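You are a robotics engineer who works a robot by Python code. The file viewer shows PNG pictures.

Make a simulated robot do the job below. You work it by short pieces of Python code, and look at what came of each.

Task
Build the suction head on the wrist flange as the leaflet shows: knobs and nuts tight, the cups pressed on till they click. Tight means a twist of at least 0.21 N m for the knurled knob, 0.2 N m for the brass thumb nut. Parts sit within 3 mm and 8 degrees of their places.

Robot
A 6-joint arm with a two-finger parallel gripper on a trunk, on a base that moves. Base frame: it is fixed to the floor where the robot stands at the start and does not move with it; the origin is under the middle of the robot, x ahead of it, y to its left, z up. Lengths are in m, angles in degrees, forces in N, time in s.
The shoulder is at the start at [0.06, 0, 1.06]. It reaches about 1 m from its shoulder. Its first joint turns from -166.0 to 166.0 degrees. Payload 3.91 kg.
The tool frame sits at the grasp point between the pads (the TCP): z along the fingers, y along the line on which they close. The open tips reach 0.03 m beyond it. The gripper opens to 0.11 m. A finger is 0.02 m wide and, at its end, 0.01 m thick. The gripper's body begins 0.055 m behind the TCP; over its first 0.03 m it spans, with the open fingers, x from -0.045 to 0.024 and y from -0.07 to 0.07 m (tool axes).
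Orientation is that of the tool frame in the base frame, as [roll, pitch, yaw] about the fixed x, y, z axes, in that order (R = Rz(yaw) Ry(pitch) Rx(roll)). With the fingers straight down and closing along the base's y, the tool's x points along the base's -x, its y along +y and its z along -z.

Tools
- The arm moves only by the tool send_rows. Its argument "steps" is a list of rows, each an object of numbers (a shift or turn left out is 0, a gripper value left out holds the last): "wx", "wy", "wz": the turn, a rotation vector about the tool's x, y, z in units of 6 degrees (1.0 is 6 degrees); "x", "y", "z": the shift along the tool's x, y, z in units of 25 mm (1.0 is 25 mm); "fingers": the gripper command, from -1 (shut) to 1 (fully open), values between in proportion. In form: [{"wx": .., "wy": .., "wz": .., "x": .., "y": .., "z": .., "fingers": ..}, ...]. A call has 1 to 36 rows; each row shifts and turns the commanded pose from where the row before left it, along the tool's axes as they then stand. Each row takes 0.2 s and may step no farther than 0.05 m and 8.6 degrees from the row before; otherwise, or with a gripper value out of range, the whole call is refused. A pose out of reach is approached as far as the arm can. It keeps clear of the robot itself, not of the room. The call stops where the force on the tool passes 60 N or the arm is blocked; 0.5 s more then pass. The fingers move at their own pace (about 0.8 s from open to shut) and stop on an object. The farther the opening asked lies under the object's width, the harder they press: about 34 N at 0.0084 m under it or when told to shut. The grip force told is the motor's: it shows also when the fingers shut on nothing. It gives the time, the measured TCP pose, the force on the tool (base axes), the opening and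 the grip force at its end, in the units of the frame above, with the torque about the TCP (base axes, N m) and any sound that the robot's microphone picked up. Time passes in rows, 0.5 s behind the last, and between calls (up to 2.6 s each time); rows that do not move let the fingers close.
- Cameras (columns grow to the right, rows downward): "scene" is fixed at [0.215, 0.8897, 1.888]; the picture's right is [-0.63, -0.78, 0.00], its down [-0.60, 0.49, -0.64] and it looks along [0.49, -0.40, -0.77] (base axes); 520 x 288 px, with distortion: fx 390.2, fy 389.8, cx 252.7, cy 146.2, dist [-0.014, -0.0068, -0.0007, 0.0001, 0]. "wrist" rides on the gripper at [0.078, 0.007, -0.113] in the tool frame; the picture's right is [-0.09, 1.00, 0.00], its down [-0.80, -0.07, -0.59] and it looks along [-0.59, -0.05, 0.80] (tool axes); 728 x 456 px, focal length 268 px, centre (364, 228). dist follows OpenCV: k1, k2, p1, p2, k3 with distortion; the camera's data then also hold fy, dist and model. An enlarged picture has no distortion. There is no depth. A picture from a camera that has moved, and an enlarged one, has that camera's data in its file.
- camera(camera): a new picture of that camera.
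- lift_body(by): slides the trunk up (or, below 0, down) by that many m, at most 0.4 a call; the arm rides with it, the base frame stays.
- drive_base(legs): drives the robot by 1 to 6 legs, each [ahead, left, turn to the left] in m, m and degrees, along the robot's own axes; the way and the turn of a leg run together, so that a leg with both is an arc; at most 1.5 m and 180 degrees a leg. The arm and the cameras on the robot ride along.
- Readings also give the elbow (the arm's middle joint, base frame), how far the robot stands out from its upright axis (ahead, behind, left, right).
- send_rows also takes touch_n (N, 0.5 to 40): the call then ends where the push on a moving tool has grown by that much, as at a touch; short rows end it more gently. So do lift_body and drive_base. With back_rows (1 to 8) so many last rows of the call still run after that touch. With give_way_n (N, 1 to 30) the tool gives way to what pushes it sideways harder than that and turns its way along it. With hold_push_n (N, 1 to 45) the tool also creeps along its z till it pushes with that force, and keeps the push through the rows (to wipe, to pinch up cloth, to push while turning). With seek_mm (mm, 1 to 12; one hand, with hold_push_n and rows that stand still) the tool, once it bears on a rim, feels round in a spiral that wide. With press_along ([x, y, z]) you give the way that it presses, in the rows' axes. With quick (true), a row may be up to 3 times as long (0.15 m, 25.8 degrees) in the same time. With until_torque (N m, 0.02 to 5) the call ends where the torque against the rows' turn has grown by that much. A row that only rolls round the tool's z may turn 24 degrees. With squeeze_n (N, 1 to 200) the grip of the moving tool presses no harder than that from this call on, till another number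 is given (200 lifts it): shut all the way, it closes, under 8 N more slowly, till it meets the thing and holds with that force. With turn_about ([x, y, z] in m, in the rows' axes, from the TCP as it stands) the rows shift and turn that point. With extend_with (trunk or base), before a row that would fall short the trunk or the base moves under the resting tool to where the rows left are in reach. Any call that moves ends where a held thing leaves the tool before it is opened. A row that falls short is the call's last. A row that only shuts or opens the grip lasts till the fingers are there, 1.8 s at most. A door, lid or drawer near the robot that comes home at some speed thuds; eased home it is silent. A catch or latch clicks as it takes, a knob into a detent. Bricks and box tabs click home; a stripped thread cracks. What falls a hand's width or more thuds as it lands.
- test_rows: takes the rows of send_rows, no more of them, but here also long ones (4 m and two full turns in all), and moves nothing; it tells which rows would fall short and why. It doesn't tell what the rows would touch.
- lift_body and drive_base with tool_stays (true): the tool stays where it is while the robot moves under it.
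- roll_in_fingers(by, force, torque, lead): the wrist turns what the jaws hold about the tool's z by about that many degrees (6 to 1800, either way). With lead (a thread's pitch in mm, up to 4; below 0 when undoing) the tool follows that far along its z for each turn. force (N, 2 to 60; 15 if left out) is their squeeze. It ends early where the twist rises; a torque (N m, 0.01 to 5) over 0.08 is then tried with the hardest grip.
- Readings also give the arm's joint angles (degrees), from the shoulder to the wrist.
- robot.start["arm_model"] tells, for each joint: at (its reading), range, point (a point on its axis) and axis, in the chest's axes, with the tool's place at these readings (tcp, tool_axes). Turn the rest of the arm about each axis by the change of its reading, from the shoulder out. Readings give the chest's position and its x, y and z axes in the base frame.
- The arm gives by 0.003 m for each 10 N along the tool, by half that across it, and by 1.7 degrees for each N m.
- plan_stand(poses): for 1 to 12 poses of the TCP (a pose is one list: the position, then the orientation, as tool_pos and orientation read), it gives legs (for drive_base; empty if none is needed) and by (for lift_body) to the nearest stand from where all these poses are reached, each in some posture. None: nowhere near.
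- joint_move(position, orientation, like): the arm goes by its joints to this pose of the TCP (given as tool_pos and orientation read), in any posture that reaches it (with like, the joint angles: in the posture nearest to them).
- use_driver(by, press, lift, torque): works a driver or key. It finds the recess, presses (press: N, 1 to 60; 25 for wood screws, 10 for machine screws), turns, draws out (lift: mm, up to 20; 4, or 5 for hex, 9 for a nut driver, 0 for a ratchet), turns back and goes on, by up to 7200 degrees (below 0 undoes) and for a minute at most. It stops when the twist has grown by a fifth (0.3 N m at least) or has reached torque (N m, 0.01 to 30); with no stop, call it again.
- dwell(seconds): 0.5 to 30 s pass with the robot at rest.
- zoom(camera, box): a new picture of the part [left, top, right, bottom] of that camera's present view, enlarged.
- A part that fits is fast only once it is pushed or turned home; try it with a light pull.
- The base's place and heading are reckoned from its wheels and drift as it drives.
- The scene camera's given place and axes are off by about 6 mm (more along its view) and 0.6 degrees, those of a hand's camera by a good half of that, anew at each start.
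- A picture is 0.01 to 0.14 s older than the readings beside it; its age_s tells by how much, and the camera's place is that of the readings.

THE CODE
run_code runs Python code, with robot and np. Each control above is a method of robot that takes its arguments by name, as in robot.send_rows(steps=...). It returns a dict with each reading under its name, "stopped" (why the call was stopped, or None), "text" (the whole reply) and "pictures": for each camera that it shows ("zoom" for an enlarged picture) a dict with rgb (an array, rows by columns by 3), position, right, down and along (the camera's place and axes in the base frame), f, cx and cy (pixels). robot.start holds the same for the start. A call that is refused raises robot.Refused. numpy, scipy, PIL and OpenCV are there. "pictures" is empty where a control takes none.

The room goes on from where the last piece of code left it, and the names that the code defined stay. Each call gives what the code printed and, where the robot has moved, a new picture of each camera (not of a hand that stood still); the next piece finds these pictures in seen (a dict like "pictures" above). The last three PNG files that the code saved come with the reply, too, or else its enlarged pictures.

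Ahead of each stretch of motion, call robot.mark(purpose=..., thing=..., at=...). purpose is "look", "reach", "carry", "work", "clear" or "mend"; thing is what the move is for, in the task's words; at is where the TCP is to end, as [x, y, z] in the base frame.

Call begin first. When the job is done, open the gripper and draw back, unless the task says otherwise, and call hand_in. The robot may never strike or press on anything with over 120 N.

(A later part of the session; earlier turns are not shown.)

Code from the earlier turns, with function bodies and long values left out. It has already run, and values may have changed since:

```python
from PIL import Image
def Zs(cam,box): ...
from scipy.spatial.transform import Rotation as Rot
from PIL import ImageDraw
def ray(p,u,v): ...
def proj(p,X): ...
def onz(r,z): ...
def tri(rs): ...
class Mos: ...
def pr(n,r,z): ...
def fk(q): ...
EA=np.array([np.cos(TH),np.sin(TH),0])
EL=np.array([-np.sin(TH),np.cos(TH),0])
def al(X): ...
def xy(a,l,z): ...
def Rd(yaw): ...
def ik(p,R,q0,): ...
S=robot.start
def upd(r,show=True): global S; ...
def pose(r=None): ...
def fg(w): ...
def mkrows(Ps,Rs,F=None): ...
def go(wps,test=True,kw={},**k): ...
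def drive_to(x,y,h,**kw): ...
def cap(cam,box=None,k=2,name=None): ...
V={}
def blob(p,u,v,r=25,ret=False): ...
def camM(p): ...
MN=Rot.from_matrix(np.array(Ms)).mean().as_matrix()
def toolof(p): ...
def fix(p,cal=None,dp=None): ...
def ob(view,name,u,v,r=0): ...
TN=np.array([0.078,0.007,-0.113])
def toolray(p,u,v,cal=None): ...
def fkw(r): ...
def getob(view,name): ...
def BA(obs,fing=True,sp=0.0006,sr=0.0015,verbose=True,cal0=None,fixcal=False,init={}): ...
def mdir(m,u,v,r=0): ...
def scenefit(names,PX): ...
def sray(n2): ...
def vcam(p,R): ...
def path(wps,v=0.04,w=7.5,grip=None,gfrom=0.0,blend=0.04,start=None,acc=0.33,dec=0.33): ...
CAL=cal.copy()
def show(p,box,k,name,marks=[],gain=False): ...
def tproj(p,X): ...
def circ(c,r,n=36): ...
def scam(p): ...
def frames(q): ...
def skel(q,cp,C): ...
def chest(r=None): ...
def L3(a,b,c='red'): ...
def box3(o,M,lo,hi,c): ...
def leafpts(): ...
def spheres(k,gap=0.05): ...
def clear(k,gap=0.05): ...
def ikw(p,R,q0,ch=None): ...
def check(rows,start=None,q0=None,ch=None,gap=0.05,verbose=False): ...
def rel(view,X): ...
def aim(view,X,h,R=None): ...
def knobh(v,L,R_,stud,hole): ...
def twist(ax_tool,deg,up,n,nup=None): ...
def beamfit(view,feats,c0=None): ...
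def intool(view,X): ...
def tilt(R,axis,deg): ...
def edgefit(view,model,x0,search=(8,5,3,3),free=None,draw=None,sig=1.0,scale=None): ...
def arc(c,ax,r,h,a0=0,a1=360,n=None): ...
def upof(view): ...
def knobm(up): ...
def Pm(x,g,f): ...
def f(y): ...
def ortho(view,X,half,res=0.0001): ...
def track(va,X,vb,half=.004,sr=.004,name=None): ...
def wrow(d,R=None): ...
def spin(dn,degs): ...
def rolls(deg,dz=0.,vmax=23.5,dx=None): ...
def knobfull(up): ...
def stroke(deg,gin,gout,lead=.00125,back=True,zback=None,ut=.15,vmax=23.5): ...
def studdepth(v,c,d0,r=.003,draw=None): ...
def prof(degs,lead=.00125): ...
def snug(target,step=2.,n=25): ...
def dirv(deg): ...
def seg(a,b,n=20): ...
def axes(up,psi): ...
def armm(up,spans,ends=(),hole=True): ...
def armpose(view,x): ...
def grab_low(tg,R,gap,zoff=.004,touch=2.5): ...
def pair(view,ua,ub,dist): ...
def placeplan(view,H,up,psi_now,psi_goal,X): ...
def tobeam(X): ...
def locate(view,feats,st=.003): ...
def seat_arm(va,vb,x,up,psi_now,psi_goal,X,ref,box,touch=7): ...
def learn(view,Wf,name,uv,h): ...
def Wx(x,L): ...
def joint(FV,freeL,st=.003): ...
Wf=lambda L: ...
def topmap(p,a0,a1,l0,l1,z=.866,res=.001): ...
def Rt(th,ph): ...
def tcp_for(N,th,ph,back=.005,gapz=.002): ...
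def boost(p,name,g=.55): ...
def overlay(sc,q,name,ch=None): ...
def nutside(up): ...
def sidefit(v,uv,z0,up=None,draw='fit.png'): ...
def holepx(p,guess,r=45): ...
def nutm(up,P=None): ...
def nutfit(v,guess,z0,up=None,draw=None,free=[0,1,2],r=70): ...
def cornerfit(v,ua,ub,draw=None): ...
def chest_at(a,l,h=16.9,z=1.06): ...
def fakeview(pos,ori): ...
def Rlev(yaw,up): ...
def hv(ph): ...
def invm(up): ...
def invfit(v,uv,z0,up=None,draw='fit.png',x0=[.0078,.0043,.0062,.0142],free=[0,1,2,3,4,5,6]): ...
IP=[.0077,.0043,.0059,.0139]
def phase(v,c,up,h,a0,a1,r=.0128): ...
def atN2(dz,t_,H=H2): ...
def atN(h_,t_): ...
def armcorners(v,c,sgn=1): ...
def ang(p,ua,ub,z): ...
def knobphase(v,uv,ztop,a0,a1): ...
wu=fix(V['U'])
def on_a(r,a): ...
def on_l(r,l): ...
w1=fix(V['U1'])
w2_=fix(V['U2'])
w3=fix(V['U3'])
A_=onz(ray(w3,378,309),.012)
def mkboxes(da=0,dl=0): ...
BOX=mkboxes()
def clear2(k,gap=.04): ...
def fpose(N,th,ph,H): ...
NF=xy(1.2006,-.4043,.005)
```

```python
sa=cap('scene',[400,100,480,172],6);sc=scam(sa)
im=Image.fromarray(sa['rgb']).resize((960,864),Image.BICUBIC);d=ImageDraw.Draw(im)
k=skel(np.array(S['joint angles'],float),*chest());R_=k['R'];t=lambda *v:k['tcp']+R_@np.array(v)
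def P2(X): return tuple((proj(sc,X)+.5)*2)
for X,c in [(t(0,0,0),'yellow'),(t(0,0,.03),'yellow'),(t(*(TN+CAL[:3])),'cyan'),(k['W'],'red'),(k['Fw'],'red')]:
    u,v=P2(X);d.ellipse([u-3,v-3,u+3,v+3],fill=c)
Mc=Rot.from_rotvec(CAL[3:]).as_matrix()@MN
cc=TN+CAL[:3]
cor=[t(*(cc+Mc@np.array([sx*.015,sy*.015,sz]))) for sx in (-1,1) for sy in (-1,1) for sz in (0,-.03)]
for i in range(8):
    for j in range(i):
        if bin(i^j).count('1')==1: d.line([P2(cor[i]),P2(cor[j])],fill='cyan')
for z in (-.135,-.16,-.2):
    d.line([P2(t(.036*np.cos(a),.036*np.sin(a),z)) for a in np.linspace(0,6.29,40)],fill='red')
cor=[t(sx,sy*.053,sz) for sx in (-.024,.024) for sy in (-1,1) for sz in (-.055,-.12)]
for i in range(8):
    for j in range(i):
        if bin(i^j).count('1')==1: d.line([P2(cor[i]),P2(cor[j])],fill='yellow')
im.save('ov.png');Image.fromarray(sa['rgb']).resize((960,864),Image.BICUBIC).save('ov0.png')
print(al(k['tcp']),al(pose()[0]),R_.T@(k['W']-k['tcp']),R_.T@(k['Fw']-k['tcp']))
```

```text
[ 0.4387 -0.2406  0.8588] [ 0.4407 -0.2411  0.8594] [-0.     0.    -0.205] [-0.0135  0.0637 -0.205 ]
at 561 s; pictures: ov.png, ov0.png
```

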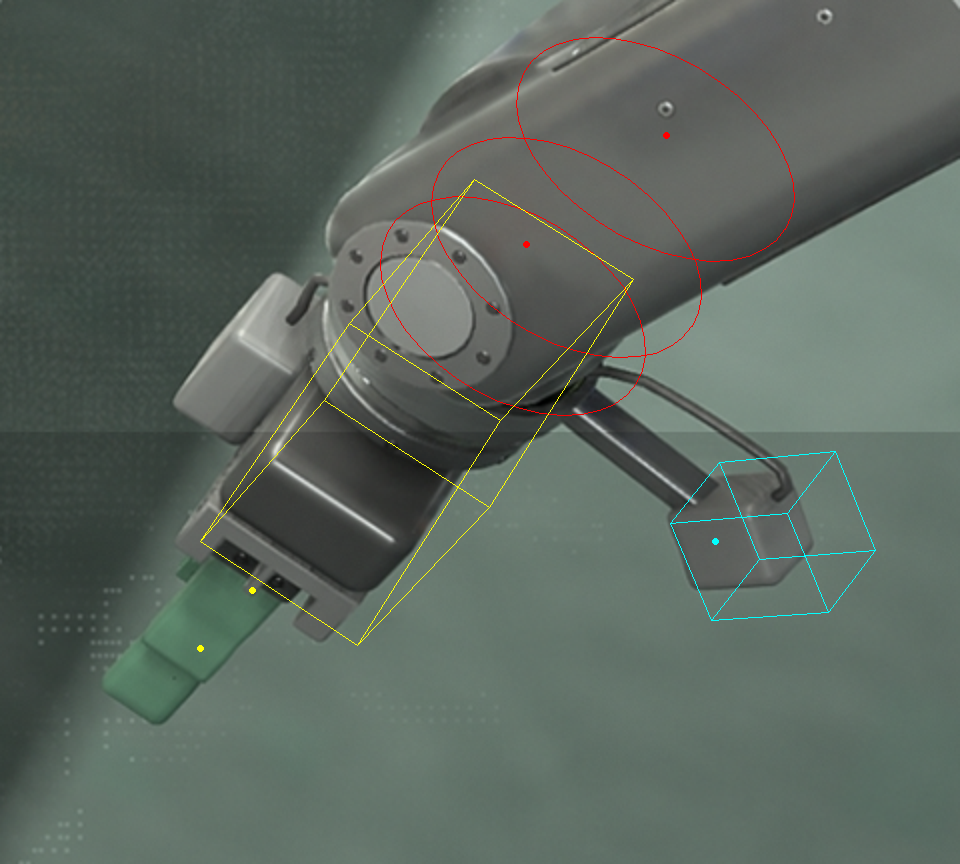

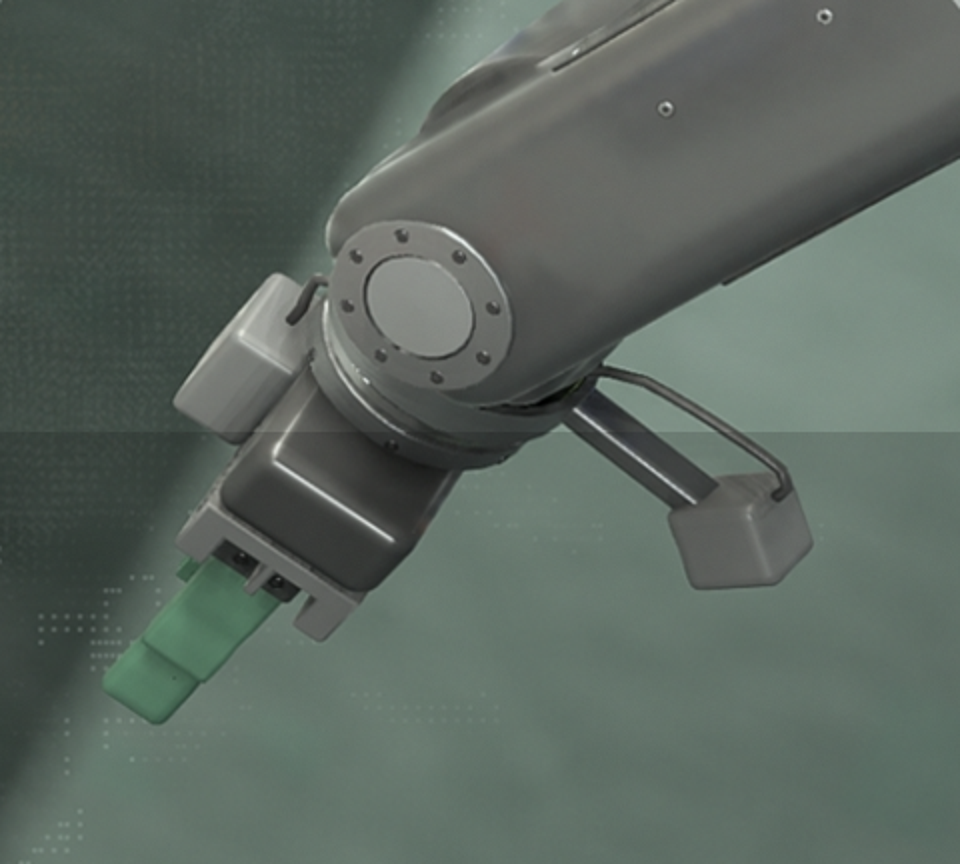

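```python
def spheres(k,gap=0.05):
    out=[]
    def seg(a,b,r,n,nm):
        for t in np.linspace(0,1,n): out.append((a*(1-t)+b*t,r,nm))
    seg(k['sh'],k['el'],.06,8,'upper');seg(k['el'],k['J4'],.055,4,'elbow');seg(k['J4'],k['Fw'],.039,16,'fore')
    R=k['R'];p=k['tcp'];t=lambda *v:p+R@np.array(v)
    seg(k['W'],t(0,0,-.135),.042,6,'wrist');seg(k['W']-k['j5']*.015,k['Fw'],.042,3,'wrist')
    for z in (-.067,-.09,-.11):
        for x in (-.013,.013): seg(t(x,-.043,z),t(x,.043,z),.014,7,'body')
    for y in (-.012,.012): seg(t(-.033,y,-.072),t(-.033,y,-.11),.016,4,'body')
    out.append((t(.0845,.0075,-.122),.017,'cam'));seg(t(.04,.007,-.135),t(.075,.007,-.125),.010,4,'cam')
    for s in (-1,1): seg(t(0,s*(gap/2+.005),.02),t(0,s*(gap/2+.008),-.05),.011,6,'finger')
    return out
for ab,lb in ((.50,.04),(.54,.04),(.54,.12)):
  ch=chest_at(ab,lb,z=.585)
  for th,pp in ((-56,-60),(-56,-65),(65,-55),(65,-62),(65,-68)):
        G,R_=fpose(NF,th,pp+180*(th<0),[-.0065*np.sign(th),0,.0265]);q,e=ikw(G,R_,[30,110,0,35,-120,35,140 if th<0 else -40],ch)
        print(ab,lb,th,pp,'e%.3f'%e,q.round(0),clear2(skel(q,*ch))[:4])
```

```text
0.5 0.04 -56 -60 e0.000 [  31.  117.    0.   28. -124.   29.  145.] [(0.006, 'floor:cam'), (0.023, 'rail:wrist'), (0.024, 'BR:body'), (0.064, 'nbB:finger')]
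0.5 0.04 -56 -65 e0.002 [  28.  118.    0.   26. -113.   32.  139.] [(0.009, 'floor:cam'), (0.019, 'BR:body'), (0.025, 'rail:wrist'), (0.063, 'nbB:finger')]
0.5 0.04 65 -55 e0.007 [  33.  118.    0.   30. -145.   35.  -20.] [(0.004, 'rail:cam'), (0.013, 'floor:body'), (0.033, 'BR:finger'), (0.069, 'nbB:finger')]
0.5 0.04 65 -62 e0.013 [  30.  118.    0.   29. -132.   37.  -26.] [(-0.001, 'rail:cam'), (0.018, 'floor:body'), (0.031, 'BR:finger'), (0.069, 'nbB:finger')]
0.5 0.04 65 -68 e0.020 [  28.  118.    0.   29. -121.   40.  -31.] [(-0.006, 'rail:cam'), (0.023, 'floor:body'), (0.027, 'BR:body'), (0.069, 'nbB:finger')]
0.54 0.04 -56 -60 e0.000 [  34.  113.    0.   39. -137.   33.  157.] [(0.006, 'floor:cam'), (0.015, 'rail:fore'), (0.024, 'BR:body'), (0.064, 'nbB:finger')]
0.54 0.04 -56 -65 e0.000 [  31.  114.    0.   37. -126.   35.  152.] [(0.006, 'floor:cam'), (0.018, 'BR:body'), (0.027, 'rail:wrist'), (0.062, 'nbB:finger')]
0.54 0.04 65 -55 e0.000 [  36.  116.    0.   37. -152.   40.  -13.] [(0.007, 'floor:body'), (0.011, 'rail:cam'), (0.031, 'BR:finger'), (0.067, 'nbB:finger')]
0.54 0.04 65 -62 e0.000 [  32.  118.    0.   35. -138.   42.  -20.] [(0.007, 'floor:body'), (0.011, 'rail:cam'), (0.026, 'BR:body'), (0.065, 'nbB:finger')]
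0.54 0.04 65 -68 e0.004 [  30.  118.    0.   33. -127.   44.  -25.] [(0.007, 'rail:cam'), (0.01, 'floor:body'), (0.019, 'BR:body'), (0.063, 'nbB:finger')]
0.54 0.12 -56 -60 e0.001 [  40.  118.    0.   24. -134.   23.  148.] [(0.007, 'floor:cam'), (0.022, 'rail:wrist'), (0.025, 'BR:body'), (0.064, 'nbB:finger')]
0.54 0.12 -56 -65 e0.005 [  38.  118.    0.   25. -123.   26.  142.] [(0.011, 'floor:cam'), (0.021, 'BR:body'), (0.023, 'rail:wrist'), (0.065, 'nbB:finger')]
0.54 0.12 65 -55 e0.010 [  42.  118.    0.   26. -158.   29.  -14.] [(0.002, 'rail:cam'), (0.016, 'floor:body'), (0.033, 'BR:finger'), (0.071, 'nbB:finger')]
0.54 0.12 65 -62 e0.016 [  40.  118.    0.   27. -143.   32.  -22.] [(-0.003, 'rail:cam'), (0.02, 'floor:body'), (0.031, 'BR:finger'), (0.071, 'nbB:finger')]
0.54 0.12 65 -68 e0.021 [  37.  118.    0.   27. -131.   35.  -28.] [(-0.007, 'rail:cam'), (0.025, 'floor:body'), (0.028, 'BR:body'), (0.071, 'nbB:finger')]
at 561 s; pictures: none, as the robot has not moved
```

```python
def check2(rows,start=None,q0=None,ch=None,gap=.04,verbose=False,ret=False):
    p,R=start or pose();q=np.array(q0 if q0 is not None else S['joint angles'],float);ch=ch or chest();best={};emax=0;dq=0;Q=[]
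    for i,r in enumerate(rows):
        p=p+R@np.array([r.get(a,0) for a in 'xyz'])*.025;R=R@Rot.from_rotvec(np.radians([r.get(a,0)*6 for a in ('wx','wy','wz')])).as_matrix()
        q2,e=ikw(p,R,q,ch);dq=max(dq,np.abs(q2-q).max());q=q2;Q.append(q);emax=max(emax,e);c=clear2(skel(q,*ch),gap)
        if verbose: print(i,al(p),q.round(0),c[:2],round(e,4))
        for d,n in c: best[n]=min(best.get(n,9),d)
    Q=np.array(Q);print('rows',len(rows),sorted((d,n) for n,d in best.items())[:4],'ik',round(emax,4),'dq',round(dq,1),'q',q.round(0),'min q5',Q[:,5].min().round(0),'max q6',Q[:,6].max().round(0),'max q1',Q[:,1].max().round(0));return (p,R),q
cp,C=chest();ch0=(cp-[0,0,.475],C);p0,R0_=pose();st0=(p0-[0,0,.475],R0_)
Bg=xy(.55,.04,0);shift=np.r_[(Bg-cp)[:2],0];ch1=(ch0[0]+shift,C)
Dp,DR=xy(1.12,-.08,.11),Rt(-45,105)
wD=[(xy(.52,-.26,.27),Rt(-30,90)),(Dp-shift,DR)]
st,q=check2(path(wD,start=st0),start=st0,ch=ch0,verbose=True)
st=(st[0]+shift,st[1])
G,RG_=fpose(NF,-55,118,[.0065,0,.0265]);hp=hv(-62)
st,q=check2(path([(G-hp*.13+[0,0,.02],RG_)],start=st),start=st,q0=q,ch=ch1)
st,q=check2(path([(G-hp*.03+[0,0,.006],RG_),(G,RG_)],start=st,v=.012),start=st,q0=q,ch=ch1)
FN=xy(1.15,-.03,.009);Hh=[.0065,0,.0265]
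st,q=check2(path([(G-hp*.14+[0,0,.004],RG_),fpose(FN,-55,90,Hh)],start=st,v=.02),start=st,q0=q,ch=ch1)
st,q=check2(path([fpose(FN+[0,0,.008],t_,90,Hh) for t_ in (-30,0,35)],start=st,v=.02,w=5),start=st,q0=q,ch=ch1)
```

```text
0 [ 0.4423 -0.2415  0.3822] [ 10.  42.   0. 114.   5.  14.  -8.] [(0.14, 'FR:body'), (0.198, 'top:fore')] 0.0
1 [ 0.446  -0.2424  0.3768] [  9.  43.   0. 115.  -1.  11.   3.] [(0.138, 'FR:body'), (0.202, 'top:fore')] 0.0
2 [ 0.4519 -0.2438  0.3682] [ 10.  46.   0. 120. -34.   4.  41.] [(0.134, 'FR:body'), (0.196, 'top:upper')] 0.0018
3 [ 0.4586 -0.2454  0.3586] [  25.   48.    0.  120. -138.    3.  137.] [(0.129, 'FR:body'), (0.198, 'rail:finger')] 0.0
4 [ 0.4652 -0.247   0.349 ] [  22.   50.    0.  120. -134.    7.  142.] [(0.122, 'FR:body'), (0.184, 'rail:finger')] 0.0
5 [ 0.4719 -0.2486  0.3394] [  20.   52.    0.  119. -129.   11.  146.] [(0.116, 'FR:body'), (0.17, 'rail:finger')] 0.0
6 [ 0.4785 -0.2501  0.3298] [  17.   54.    0.  118. -123.   14.  150.] [(0.11, 'FR:body'), (0.155, 'top:upper')] 0.0
7 [ 0.4852 -0.2517  0.3202] [  15.   56.    0.  117. -117.   17.  153.] [(0.104, 'FR:finger'), (0.141, 'top:upper')] 0.0
8 [ 0.4919 -0.2533  0.3106] [  12.   58.    0.  116. -110.   20.  156.] [(0.094, 'FR:finger'), (0.128, 'top:upper')] 0.0
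9 [ 0.4985 -0.2549  0.301 ] [  10.   60.    0.  113. -102.   23.  158.] [(0.085, 'FR:finger'), (0.115, 'top:upper')] 0.0
10 [ 0.5052 -0.2565  0.2914] [  8.  62.   0. 111. -94.  25. 159.] [(0.077, 'FR:finger'), (0.104, 'top:upper')] 0.0
11 [ 0.5118 -0.2581  0.2818] [  6.  64.   0. 108. -87.  28. 160.] [(0.069, 'FR:finger'), (0.094, 'top:upper')] 0.0
12 [ 0.5197 -0.2587  0.2682] [  4.  67.   0. 104. -79.  30. 162.] [(0.06, 'FR:finger'), (0.083, 'top:upper')] 0.0
13 [ 0.5314 -0.2565  0.2419] [  3.  71.   0. 101. -84.  33. 167.] [(0.05, 'FR:finger'), (0.068, 'top:upper')] 0.0
14 [ 0.5458 -0.2523  0.2064] [  2.  77.   0.  97. -91.  36. 171.] [(0.039, 'FR:finger'), (0.058, 'rail:finger')] 0.0
15 [ 0.5604 -0.2479  0.1705] [  1.  83.   0.  92. -93.  39. 172.] [(0.032, 'FR:finger'), (0.052, 'rail:finger')] 0.0023
16 [ 0.5734 -0.244   0.1385] [ -0.  88.   0.  87. -96.  41. 172.] [(0.03, 'FR:finger'), (0.066, 'rail:finger')] 0.0035
17 [ 0.5816 -0.2416  0.1183] [ -1.  91.   0.  84. -97.  43. 172.] [(0.032, 'FR:finger'), (0.079, 'rail:finger')] 0.0034
18 [ 0.585  -0.2406  0.11  ] [ -1.  93.   0.  82. -98.  44. 172.] [(0.033, 'FR:finger'), (0.079, 'rail:body')] 0.0032
rows 19 [(0.03, 'FR:finger'), (0.052, 'rail:finger'), (0.066, 'top:upper'), (0.079, 'rail:body')] ik 0.0035 dq 103.3 q [ -1.  93.   0.  82. -98.  44. 172.] min q5 3.0 max q6 172.0 max q1 93.0
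rows 8 [(0.029, 'floor:cam'), (0.068, 'rail:body'), (0.075, 'BR:finger'), (0.121, 'top:upper')] ik 0.008 dq 7.9 q [  27.  105.    0.   67. -139.   48.  172.] min q5 44.0 max q6 172.0 max q1 105.0
rows 14 [(0.009, 'floor:cam'), (0.017, 'rail:fore'), (0.021, 'BR:body'), (0.028, 'BR:finger')] ik 0.0034 dq 2.7 q [  34.  112.    0.   41. -135.   33.  157.] min q5 33.0 max q6 172.0 max q1 112.0
rows 23 [(0.009, 'floor:cam'), (0.02, 'rail:fore'), (0.023, 'BR:body'), (0.028, 'BR:finger')] ik 0.0048 dq 6.2 q [-15. 110.   0.  50. -63.  62. 158.] min q5 34.0 max q6 172.0 max q1 112.0
rows 21 [(0.017, 'floor:cam'), (0.059, 'floor:body'), (0.079, 'rail:wrist'), (0.087, 'wall:wrist')] ik 0.0 dq 14.1 q [ 17. 102.   0.  41.  41.  57.  45.] min q5 23.0 max q6 158.0 max q1 110.0
at 561 s; pictures: none, as the robot has not moved
```

```python
def clear2(k,gap=.04):
    sp=spheres(k,gap);C=np.array([al(s[0]) for s in sp]);r=np.array([s[1] for s in sp]);nm=np.array([s[2] for s in sp]);out=[]
    for n,(lo,hi) in BOX.items():
        d=np.linalg.norm(np.maximum(0,np.maximum(lo-C,C-hi)),axis=1)-r
        for m in set(nm): out.append((round(float(d[nm==m].min()),3),n+':'+m))
    for m in set(nm)-{'finger'}: out.append((round(float((C[:,2]-r)[nm==m].min()),3),'floor:'+m))
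    return sorted(out)[:8]
for ab in (.56,.58,.60):
  for pp in (-58,-64,-70):
    ch=chest_at(ab,.04,z=.585);G,R_=fpose(NF,65,pp,[-.0065,0,.0265]);q,e=ikw(G,R_,[30,110,0,35,-120,35,-40],ch)
    print(ab,pp,'e%.3f'%e,q.round(0),clear2(skel(q,*ch))[:5])
Bg=xy(.575,.04,0);shift=np.r_[(Bg-cp)[:2],0];ch1=(ch0[0]+shift,C)
Dp,DR=xy(1.13,-.03,.14),Rt(55,-80)
wD=[(xy(.50,-.23,.36),tilt(Rd(225),EA,-22)),(Dp-shift,DR)]
st,q=check2(path(wD,start=st0),start=st0,ch=ch0,verbose=True)
st=(st[0]+shift,st[1])
Hh=[-.0065,0,.0265];G,RG_=fpose(NF,65,-66,Hh);hp=hv(-66)
st,q=check2(path([(G-hp*.16+[0,0,.02],RG_)],start=st),start=st,q0=q,ch=ch1)
st,q=check2(path([(G-hp*.11+[0,0,.004],RG_),(G,RG_)],start=st,v=.012),start=st,q0=q,ch=ch1)
FN=xy(1.17,-.03,.009)
st,q=check2(path([(G-hp*.14+[0,0,.003],RG_),fpose(FN,65,-90,Hh)],start=st,v=.02),start=st,q0=q,ch=ch1)
st,q=check2(path([fpose(FN+[0,0,.008],t_,-90,Hh) for t_ in (30,0,-25)],start=st,v=.02,w=5),start=st,q0=q,ch=ch1)
```

```text
0.56 -58 e0.000 [  36.  116.    0.   40. -150.   43.  -13.] [(0.007, 'floor:body'), (0.011, 'rail:cam'), (0.022, 'rail:fore'), (0.03, 'BR:finger'), (0.032, 'BR:body')]
0.56 -64 e0.000 [  33.  117.    0.   39. -138.   45.  -18.] [(0.007, 'floor:body'), (0.011, 'rail:cam'), (0.023, 'BR:body'), (0.027, 'BR:finger'), (0.037, 'floor:wrist')]
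0.56 -70 e0.000 [  30.  118.    0.   36. -127.   46.  -23.] [(0.007, 'floor:body'), (0.011, 'rail:cam'), (0.014, 'BR:body'), (0.022, 'BR:finger'), (0.037, 'floor:wrist')]
0.58 -58 e0.000 [  37.  115.    0.   44. -153.   46.  -10.] [(0.007, 'floor:body'), (0.011, 'rail:cam'), (0.018, 'rail:fore'), (0.03, 'BR:finger'), (0.032, 'BR:body')]
0.58 -64 e0.000 [  34.  115.    0.   43. -142.   47.  -15.] [(0.007, 'floor:body'), (0.011, 'rail:cam'), (0.023, 'BR:body'), (0.027, 'BR:finger'), (0.037, 'floor:wrist')]
0.58 -70 e0.000 [  31.  116.    0.   41. -131.   48.  -19.] [(0.007, 'floor:body'), (0.011, 'rail:cam'), (0.014, 'BR:body'), (0.022, 'BR:finger'), (0.037, 'floor:wrist')]
0.6 -58 e0.000 [  39.  114.    0.   48. -156.   48.   -8.] [(0.007, 'floor:body'), (0.011, 'rail:cam'), (0.015, 'rail:fore'), (0.03, 'BR:finger'), (0.032, 'BR:body')]
0.6 -64 e0.000 [  36.  114.    0.   47. -145.   49.  -12.] [(0.007, 'floor:body'), (0.011, 'rail:cam'), (0.023, 'BR:body'), (0.027, 'BR:finger'), (0.033, 'rail:fore')]
0.6 -70 e0.000 [  33.  115.    0.   45. -134.   50.  -16.] [(0.007, 'floor:body'), (0.011, 'rail:cam'), (0.014, 'BR:body'), (0.022, 'BR:finger'), (0.037, 'floor:wrist')]
0 [ 0.4431 -0.2407  0.3834] [ 10.  42.   0. 114.   4.  15.  -9.] [(0.138, 'FR:body'), (0.156, 'FR:wrist')] 0.0
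1 [ 0.4488 -0.2396  0.3811] [  8.  43.   0. 114.  -5.  15.  -2.] [(0.131, 'FR:body'), (0.149, 'FR:wrist')] 0.0
2 [ 0.4579 -0.2379  0.3774] [  6.  44.   0. 114. -18.  16.   7.] [(0.122, 'FR:body'), (0.139, 'FR:wrist')] 0.0
3 [ 0.468  -0.236   0.3732] [  5.  46.   0. 113. -30.  18.  14.] [(0.114, 'FR:body'), (0.127, 'FR:wrist')] 0.0
4 [ 0.4782 -0.2341  0.369 ] [  3.  48.   0. 112. -38.  22.  18.] [(0.104, 'FR:body'), (0.119, 'FR:finger')] 0.0
5 [ 0.4884 -0.2322  0.3648] [  1.  50.   0. 111. -44.  25.  19.] [(0.093, 'FR:body'), (0.108, 'FR:finger')] 0.0
6 [ 0.4979 -0.2299  0.3574] [ -0.  52.   0. 110. -50.  28.  20.] [(0.086, 'FR:body'), (0.097, 'FR:finger')] 0.0
7 [ 0.5057 -0.2268  0.342 ] [ -2.  55.   0. 108. -55.  31.  19.] [(0.084, 'FR:body'), (0.089, 'FR:finger')] 0.0
8 [ 0.5123 -0.223   0.3212] [ -3.  59.   0. 106. -59.  33.  19.] [(0.083, 'FR:finger'), (0.085, 'FR:body')] 0.0
9 [ 0.519  -0.2193  0.3004] [ -4.  63.   0. 104. -63.  36.  18.] [(0.078, 'FR:finger'), (0.087, 'FR:body')] 0.0
10 [ 0.5256 -0.2156  0.2795] [ -5.  67.   0. 102. -66.  38.  16.] [(0.074, 'FR:finger'), (0.084, 'top:upper')] 0.0
11 [ 0.5323 -0.2118  0.2586] [ -7.  71.   0.  99. -69.  41.  13.] [(0.071, 'FR:finger'), (0.072, 'top:upper')] 0.0
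12 [ 0.5389 -0.2081  0.2377] [ -8.  75.   0.  97. -72.  43.  11.] [(0.068, 'top:upper'), (0.07, 'FR:finger')] 0.0
13 [ 0.5455 -0.2043  0.2169] [ -9.  79.   0.  94. -75.  46.   8.] [(0.07, 'FR:finger'), (0.072, 'top:upper')] 0.0
14 [ 0.5522 -0.2006  0.196 ] [-10.  82.   0.  91. -77.  49.   5.] [(0.071, 'FR:finger'), (0.084, 'top:upper')] 0.0
15 [ 0.5588 -0.1969  0.1751] [-11.  86.   0.  88. -80.  51.   1.] [(0.073, 'FR:finger'), (0.087, 'rail:finger')] 0.0
16 [ 0.5647 -0.1935  0.1565] [-11.  90.   0.  85. -82.  53.  -2.] [(0.076, 'FR:finger'), (0.093, 'rail:finger')] 0.0
17 [ 0.5685 -0.1914  0.1448] [-12.  92.   0.  84. -84.  55.  -5.] [(0.079, 'FR:finger'), (0.099, 'rail:finger')] 0.0
18 [ 0.57   -0.1906  0.14  ] [-12.  92.   0.  83. -85.  55.  -6.] [(0.08, 'FR:finger'), (0.101, 'rail:finger')] 0.0
rows 19 [(0.068, 'top:upper'), (0.07, 'FR:finger'), (0.073, 'top:elbow'), (0.084, 'FR:body')] ik 0.0 dq 13.0 q [-12.  92.   0.  83. -85.  55.  -6.] min q5 15.0 max q6 20.0 max q1 92.0
rows 9 [(0.027, 'floor:body'), (0.057, 'floor:wrist'), (0.089, 'floor:fore'), (0.093, 'BR:finger')] ik 0.0 dq 8.1 q [  21.  109.    0.   69. -134.   64.   -1.] min q5 55.0 max q6 1.0 max q1 109.0
rows 17 [(0.007, 'floor:body'), (0.01, 'rail:cam'), (0.02, 'BR:body'), (0.025, 'BR:finger')] ik 0.0 dq 2.2 q [  33.  116.    0.   41. -137.   47.  -17.] min q5 47.0 max q6 -1.0 max q1 116.0
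rows 23 [(0.007, 'floor:body'), (0.01, 'rail:cam'), (0.022, 'BR:body'), (0.025, 'BR:finger')] ik 0.0 dq 5.7 q [-17. 116.   0.  43. -65.  73. -22.] min q5 47.0 max q6 -4.0 max q1 116.0
rows 21 [(0.013, 'floor:body'), (0.044, 'floor:wrist'), (0.056, 'floor:fore'), (0.071, 'wall:wrist')] ik 0.0 dq 14.7 q [  13.   98.    0.   48.   35.   46. -130.] min q5 22.0 max q6 -21.0 max q1 115.0
at 561 s; pictures: none, as the robot has not moved
```

```python
robot.mark(purpose='mend',thing='lost brass thumb nut on the floor',at=[float(v) for v in G])
upd(robot.lift_body(by=-.4),False);r=upd(robot.lift_body(by=S['trunk travel left (down, up)'][0]));print(r['chest position'],r['trunk travel left (down, up)'])
go(wD)
V['W']=cap('wrist',None,2);boost(V['W'],'u.png',.6)
print(al(S['elbow']))
```

```text
t 567.8 stop None pos [0.4911, -0.1018, 0.3841] ori [178.9, 9.8, -168.2] F [-0.1, 1.5, -0.5] Tq [0.02, 0.01, 0.01] gap 0.0444 0.2 q [10.0, 41.7, 0.0, 114.0, 7.4, 14.4, -11.6]
  > stops so far: 1, the hardest at 74 N
[0.0492, -0.1104, 0.5856] [0.0, 0.54]
t 571.9 stop None pos [0.6001, -0.0141, 0.1372] ori [-179.8, -55.2, -63.1] F [0.1, 0.2, -0.2] Tq [0.03, 0.04, 0.03] gap 0.0444 0.0 q [-12.0, 92.8, 0.0, 82.9, -84.8, 55.5, -5.0]
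  > joints allow a turn about the tool's z of: [170.0, -160.0]
  > stops so far: 1, the hardest at 74 N
[ 0.4968 -0.028   0.6164]
at 572 s; pictures: scene, wrist, u.png
```

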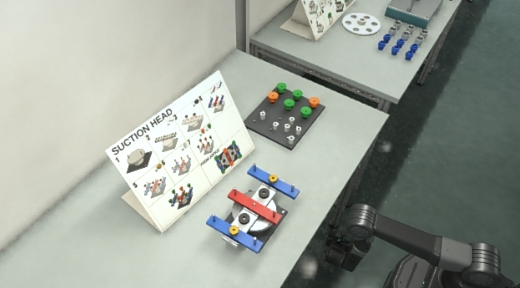

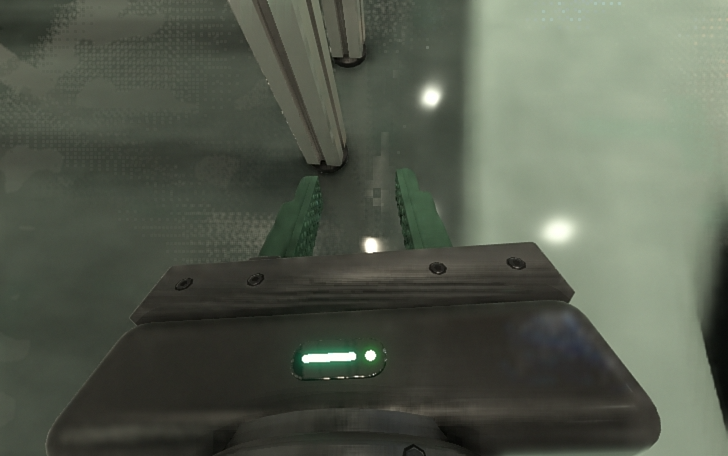

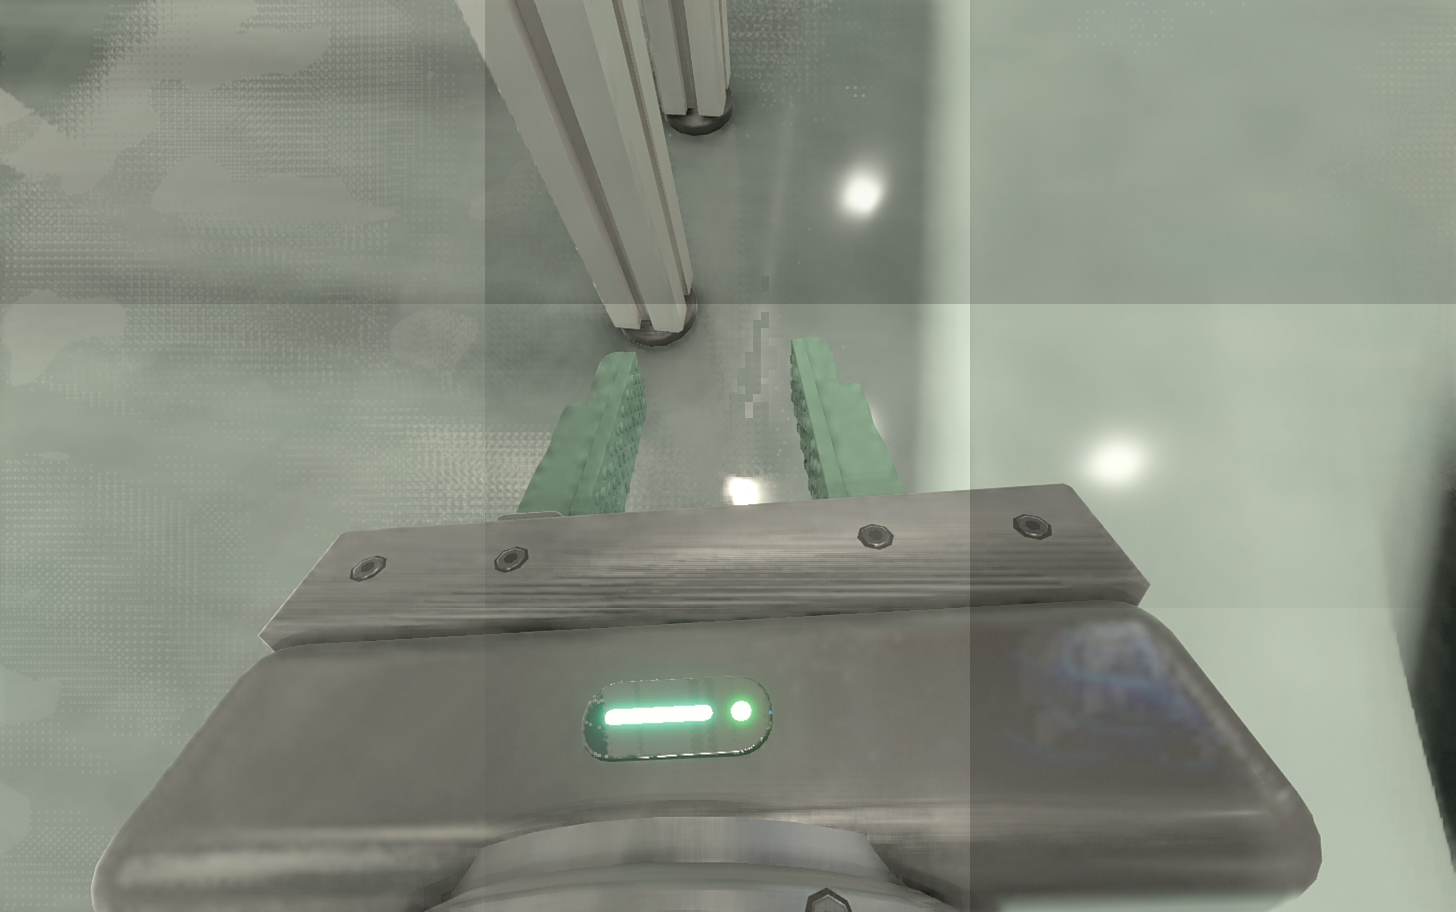

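```python
ww=fix(V['W'])
for z in (.012,.016,.02): print(z,[al(onz(ray(ww,*uv),z)) for uv in [(615,327),(682,332),(692,290)]])
print('foot near edge',al(onz(ray(ww,652,348),0)))
Bt=xy(.575,.04,0)
r=drive_to(Bt[0],Bt[1],17.6)
print(al(chest()[0]),al(pose()[0]))
V['X']=cap('wrist',None,2);boost(V['X'],'u.png',.6)
```

```text
0.012 [array([ 0.6527, -0.2929,  0.012 ]), array([ 0.6147, -0.2928,  0.012 ]), array([ 0.6132, -0.32  ,  0.012 ])]
0.016 [array([ 0.6511, -0.2905,  0.016 ]), array([ 0.6137, -0.2904,  0.016 ]), array([ 0.6122, -0.3172,  0.016 ])]
0.02 [array([ 0.6495, -0.2881,  0.02  ]), array([ 0.6127, -0.2881,  0.02  ]), array([ 0.6112, -0.3144,  0.02  ])]
foot near edge [ 0.6333 -0.2882  0.    ]
t 575.1 stop None pos [1.0926, 0.2783, 0.1399] ori [-179.7, -55.1, -64.1] F [1.2, 0.4, 0.1] Tq [0.04, -0.01, 0.02] gap 0.0444 0.0 q [-12.0, 92.7, 0.0, 83.0, -84.8, 55.5, -5.0]
  > stops so far: 1, the hardest at 74 N
[0.5433, 0.194, 16.3] [0.541, 0.1925, 0.5853]
[0.5736 0.0269 0.5853] [ 1.1263 -0.0513  0.1399]
at 575 s; pictures: scene, wrist, u.png
```

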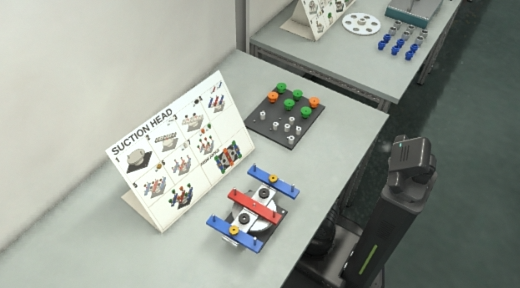

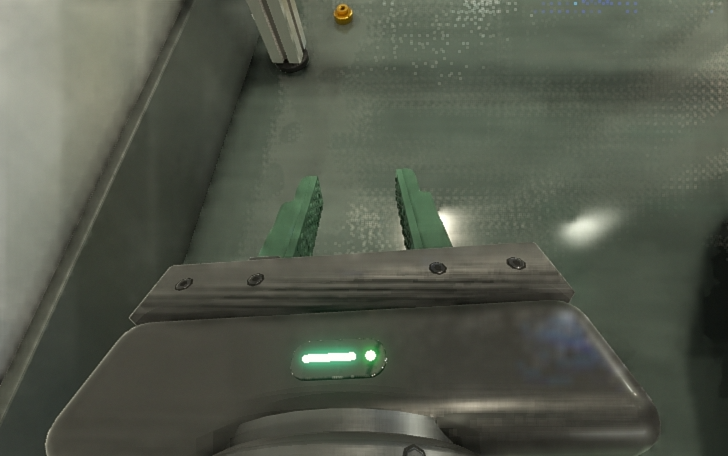

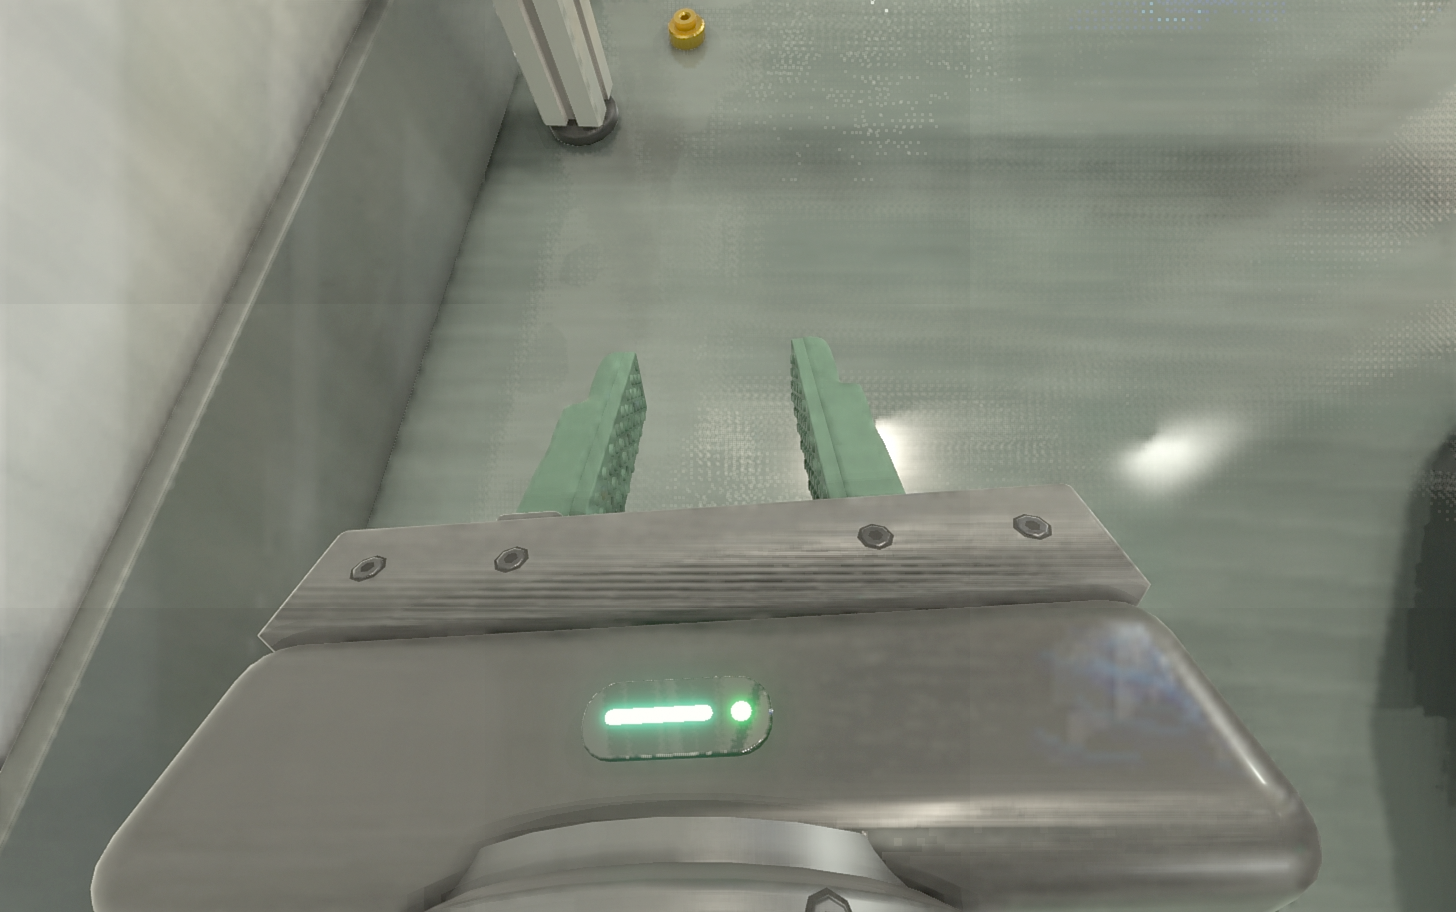

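```python
V['X1']=cap('wrist',[255,0,375,80],6);boost(V['X1'],'u1.png',.8)
wx=fix(V['X'])
NF=onz(ray(wx,685,17),.015);print('nut',al(NF))
for z in (.012,.016,.02): print(z,[al(onz(ray(wx,*uv),z)) for uv in [(543,125),(602,126),(611,95)]])
print('foot near edge',al(onz(ray(wx,580,146),0)),'right',al(onz(ray(wx,620,118),0)))
for uv in [(520,75),(370,525)]: print('skirting',al(onz(ray(wx,*uv),0)))
```

```text
nut [ 1.2006 -0.4008  0.015 ]
0.012 [array([ 1.2828, -0.3036,  0.012 ]), array([ 1.2427, -0.3037,  0.012 ]), array([ 1.2416, -0.3309,  0.012 ])]
0.016 [array([ 1.2801, -0.2989,  0.016 ]), array([ 1.2406, -0.299 ,  0.016 ]), array([ 1.2396, -0.3258,  0.016 ])]
0.02 [array([ 1.2774, -0.2942,  0.02  ]), array([ 1.2385, -0.2943,  0.02  ]), array([ 1.2375, -0.3207,  0.02  ])]
foot near edge [ 1.2609 -0.2997  0.    ] right [ 1.2377 -0.3253  0.    ]
skirting [ 1.3188 -0.3647  0.    ]
skirting [ 1.3239 -0.0352  0.    ]
at 575 s; pictures: u1.png
```

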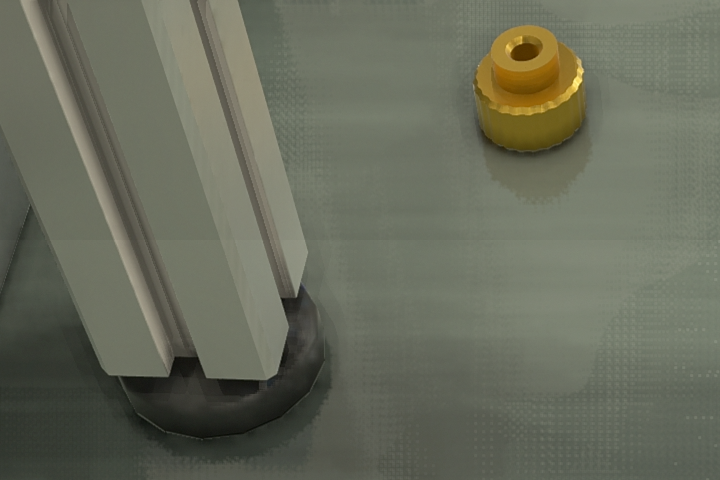

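```python
NFc=np.array([NF[0],NF[1],.005]);ph=-64;hp=hv(ph)
G,RG_=fpose(NFc,65,ph,Hh)
wps=[(G-hp*.17+[0,0,.035],RG_),(G-hp*.115+[0,0,.010],RG_)]
st,q=check2(path(wps,v=.028,blend=.025))
check2(path([(G-hp*.09+[0,0,.004],RG_),(G,RG_)],start=st,v=.012),start=st,q0=q)
go(wps,v=.028,blend=.025)
uv=proj(fix(cap('wrist',None,1)),NF);print(uv)
V['Y']=cap('wrist',[uv[0]-60,uv[1]-30,uv[0]+60,uv[1]+45],6,'n3.png')
```

```text
rows 12 [(0.017, 'floor:body'), (0.047, 'floor:wrist'), (0.064, 'BR:finger'), (0.068, 'rail:cam')] ik 0.0 dq 7.3 q [  24.  111.    0.   64. -138.   61.   -4.] min q5 56.0 max q6 3.0 max q1 111.0
rows 13 [(0.007, 'floor:body'), (0.01, 'rail:cam'), (0.023, 'BR:body'), (0.025, 'BR:finger')] ik 0.0 dq 2.1 q [  32.  115.    0.   44. -140.   48.  -15.] min q5 48.0 max q6 -4.0 max q1 115.0
t 578.6 stop None pos [1.1726, 0.0661, 0.0314] ori [179.8, -64.9, -46.9] F [-0.1, -0.3, 0.0] Tq [0.0, 0.0, 0.03] gap 0.0444 0.1 q [23.5, 110.9, 0.0, 64.0, -138.1, 61.2, -3.8]
  > joints allow a turn about the tool's z of: [170.0, -160.0]
  > stops so far: 1, the hardest at 74 N
[356.9197  80.646 ]
at 579 s; pictures: scene, wrist, n3.png
```

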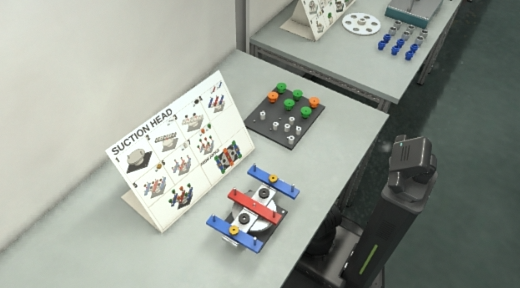

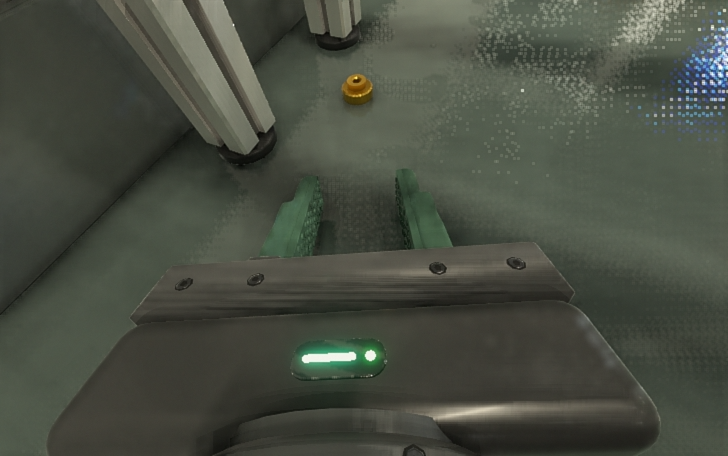

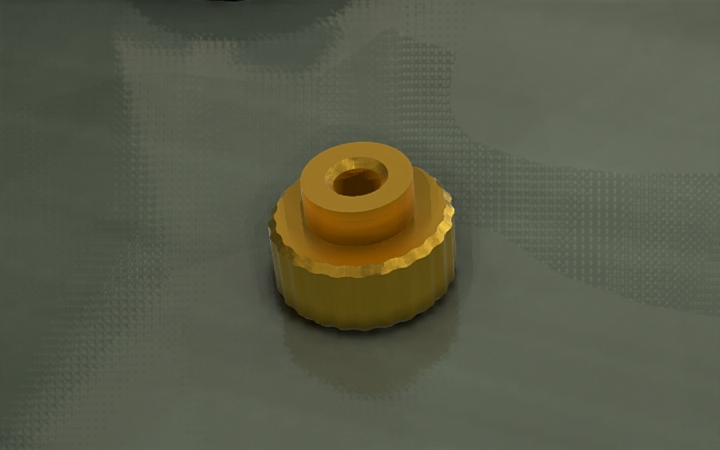

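```python
z0=intool('Y',onz(ray(fix(V['Y']),357,176),.015))[2]
xi=invfit('Y',(357,176),z0,x0=IP,free=[0,1,2])
tp,tR=toolof(V['Y']);print(al(tp),al(pose()[0]),al(G))
```

```text
fit [0.0437 0.0014 0.1325 0.0077 0.0043 0.0059 0.0139] sd [0.     0.     0.0002] n 251 / 269 med 0.32
collar top [0.0437 0.0014 0.1325] head centre [0.0346 0.0014 0.1368] world [ 1.2012 -0.4009  0.0155]
[ 1.1418 -0.2757  0.0325] [ 1.1412 -0.2776  0.0314] [ 1.1913 -0.3817  0.0221]
at 579 s; pictures: fit.png
```

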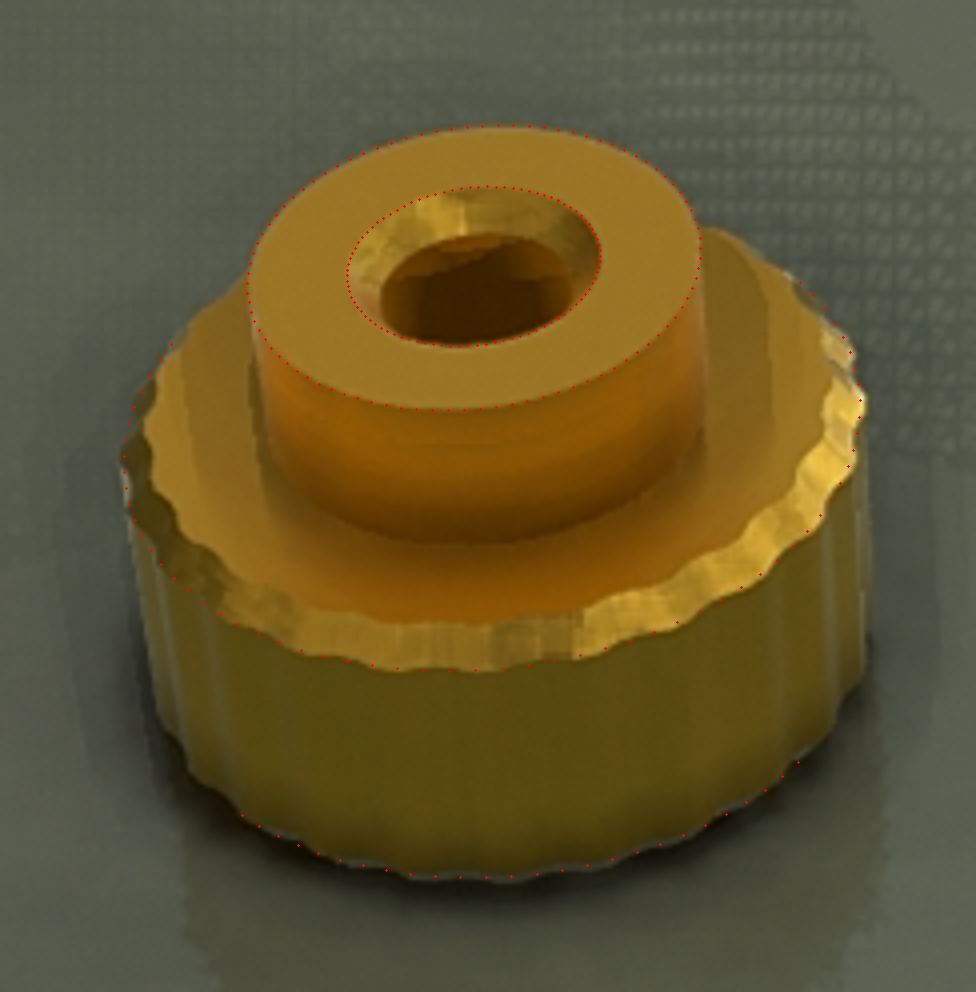

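```python
p0,R0_=pose();hc=xi[:3]-upof('Y')*.010
G=p0+R0_@(hc-np.array([-.0065,0,.0258]));print(al(G))
wps=[(G-hp*.09+[0,0,.0035],RG_),(G+[0,0,.003],RG_)]
check2(path(wps,v=.010,blend=.008))
r=go(wps,v=.010,blend=.008,grip=.040,kw=dict(touch_n=6))
V['Y1']=cap('wrist',[298,160,418,235],6,'n3.png')
```

```text
[ 1.1917 -0.3843  0.0216]
rows 15 [(0.008, 'rail:cam'), (0.009, 'floor:body'), (0.023, 'BR:body'), (0.026, 'BR:finger')] ik 0.0 dq 1.7 q [  32.  115.    0.   44. -140.   48.  -15.] min q5 48.0 max q6 -4.0 max q1 115.0
t 584.0 stop None pos [1.2516, -0.0205, 0.025] ori [179.7, -65.3, -46.9] F [-1.0, -0.6, 0.5] Tq [-0.01, 0.01, 0.01] gap 0.0403 0.1 q [31.9, 114.8, 0.0, 44.2, -140.0, 48.2, -14.8]
  > joints allow a turn about the tool's z of: [180.0, -150.0]
  > stops so far: 1, the hardest at 74 N
at 584 s; pictures: scene, wrist, n3.png
```

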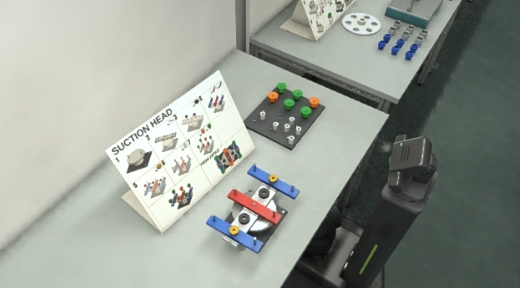

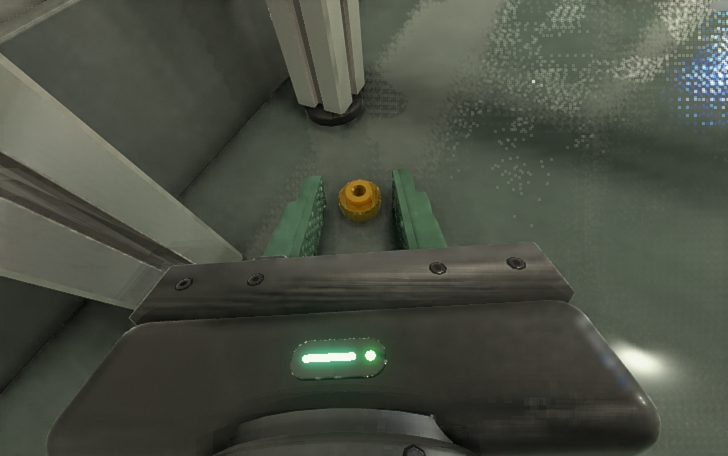

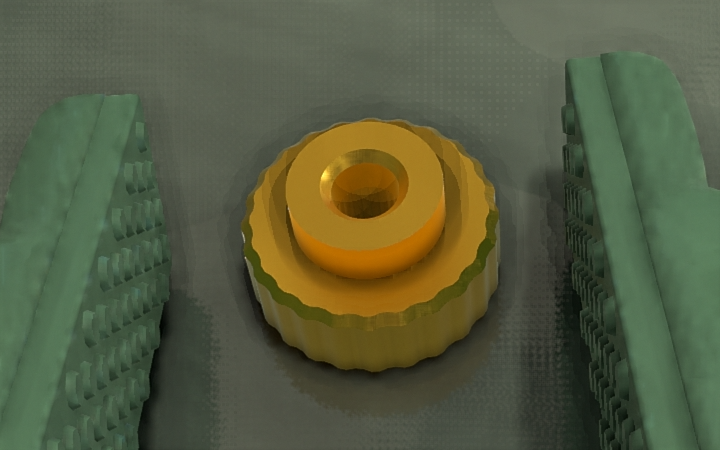

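```python
xi=invfit('Y1',(365,184),.022,x0=IP,free=[0,1,2],draw=None)
up_=upof('Y1');hc=xi[:3]-up_*.010
hgt=(np.array([-.01,0,.03])-(xi[:3]-up_*.015))@up_;print('corner above floor',hgt)
d=hc-np.array([-.0062,0,.0262]);d=d-up_*(d@up_)-up_*(hgt-.0003);print(d)
d=d/.025
upd(robot.send_rows(steps=[dict(x=d[0]/2,y=d[1]/2,z=d[2]/2),dict(x=d[0]/2,y=d[1]/2,z=d[2]/2,fingers=fg(.031)),{'fingers':-1}],squeeze_n=14))
V['Y2']=cap('wrist',[298,160,418,235],6,'n3.png')
xi=invfit('Y2',(359,190),.022,x0=IP,free=[0,1,2],draw=None)
```

```text
fit [0.0013 0.0006 0.0242 0.0077 0.0043 0.0059 0.0139] sd [0.0001 0.     0.0001] n 240 / 269 med 0.4
collar top [0.0013 0.0006 0.0242] head centre [-0.0077  0.0005  0.0284] world [ 1.2016 -0.4041  0.0164]
corner above floor 0.0022840123582190015
[-0.0012  0.0005  0.0021]
t 585.7 stop None pos [1.2535, -0.0233, 0.0237] ori [-179.6, -64.9, -47.5] F [0.4, -0.1, -0.4] Tq [0.0, 0.0, -0.01] gap 0.0248 13.0 q [32.2, 114.9, 0.0, 43.6, -140.2, 47.5, -14.7]
  > joints allow a turn about the tool's z of: [180.0, -150.0]
  > stops so far: 1, the hardest at 74 N
fit [-0.0017 -0.0002  0.0278  0.0077  0.0043  0.0059  0.0139] sd [0.0001 0.     0.0002] n 94 / 269 med 0.82
collar top [-0.0017 -0.0002  0.0278] head centre [-0.0108 -0.0002  0.032 ] world [ 1.2024 -0.4091  0.0107]
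at 586 s; pictures: scene, wrist, n3.png
```

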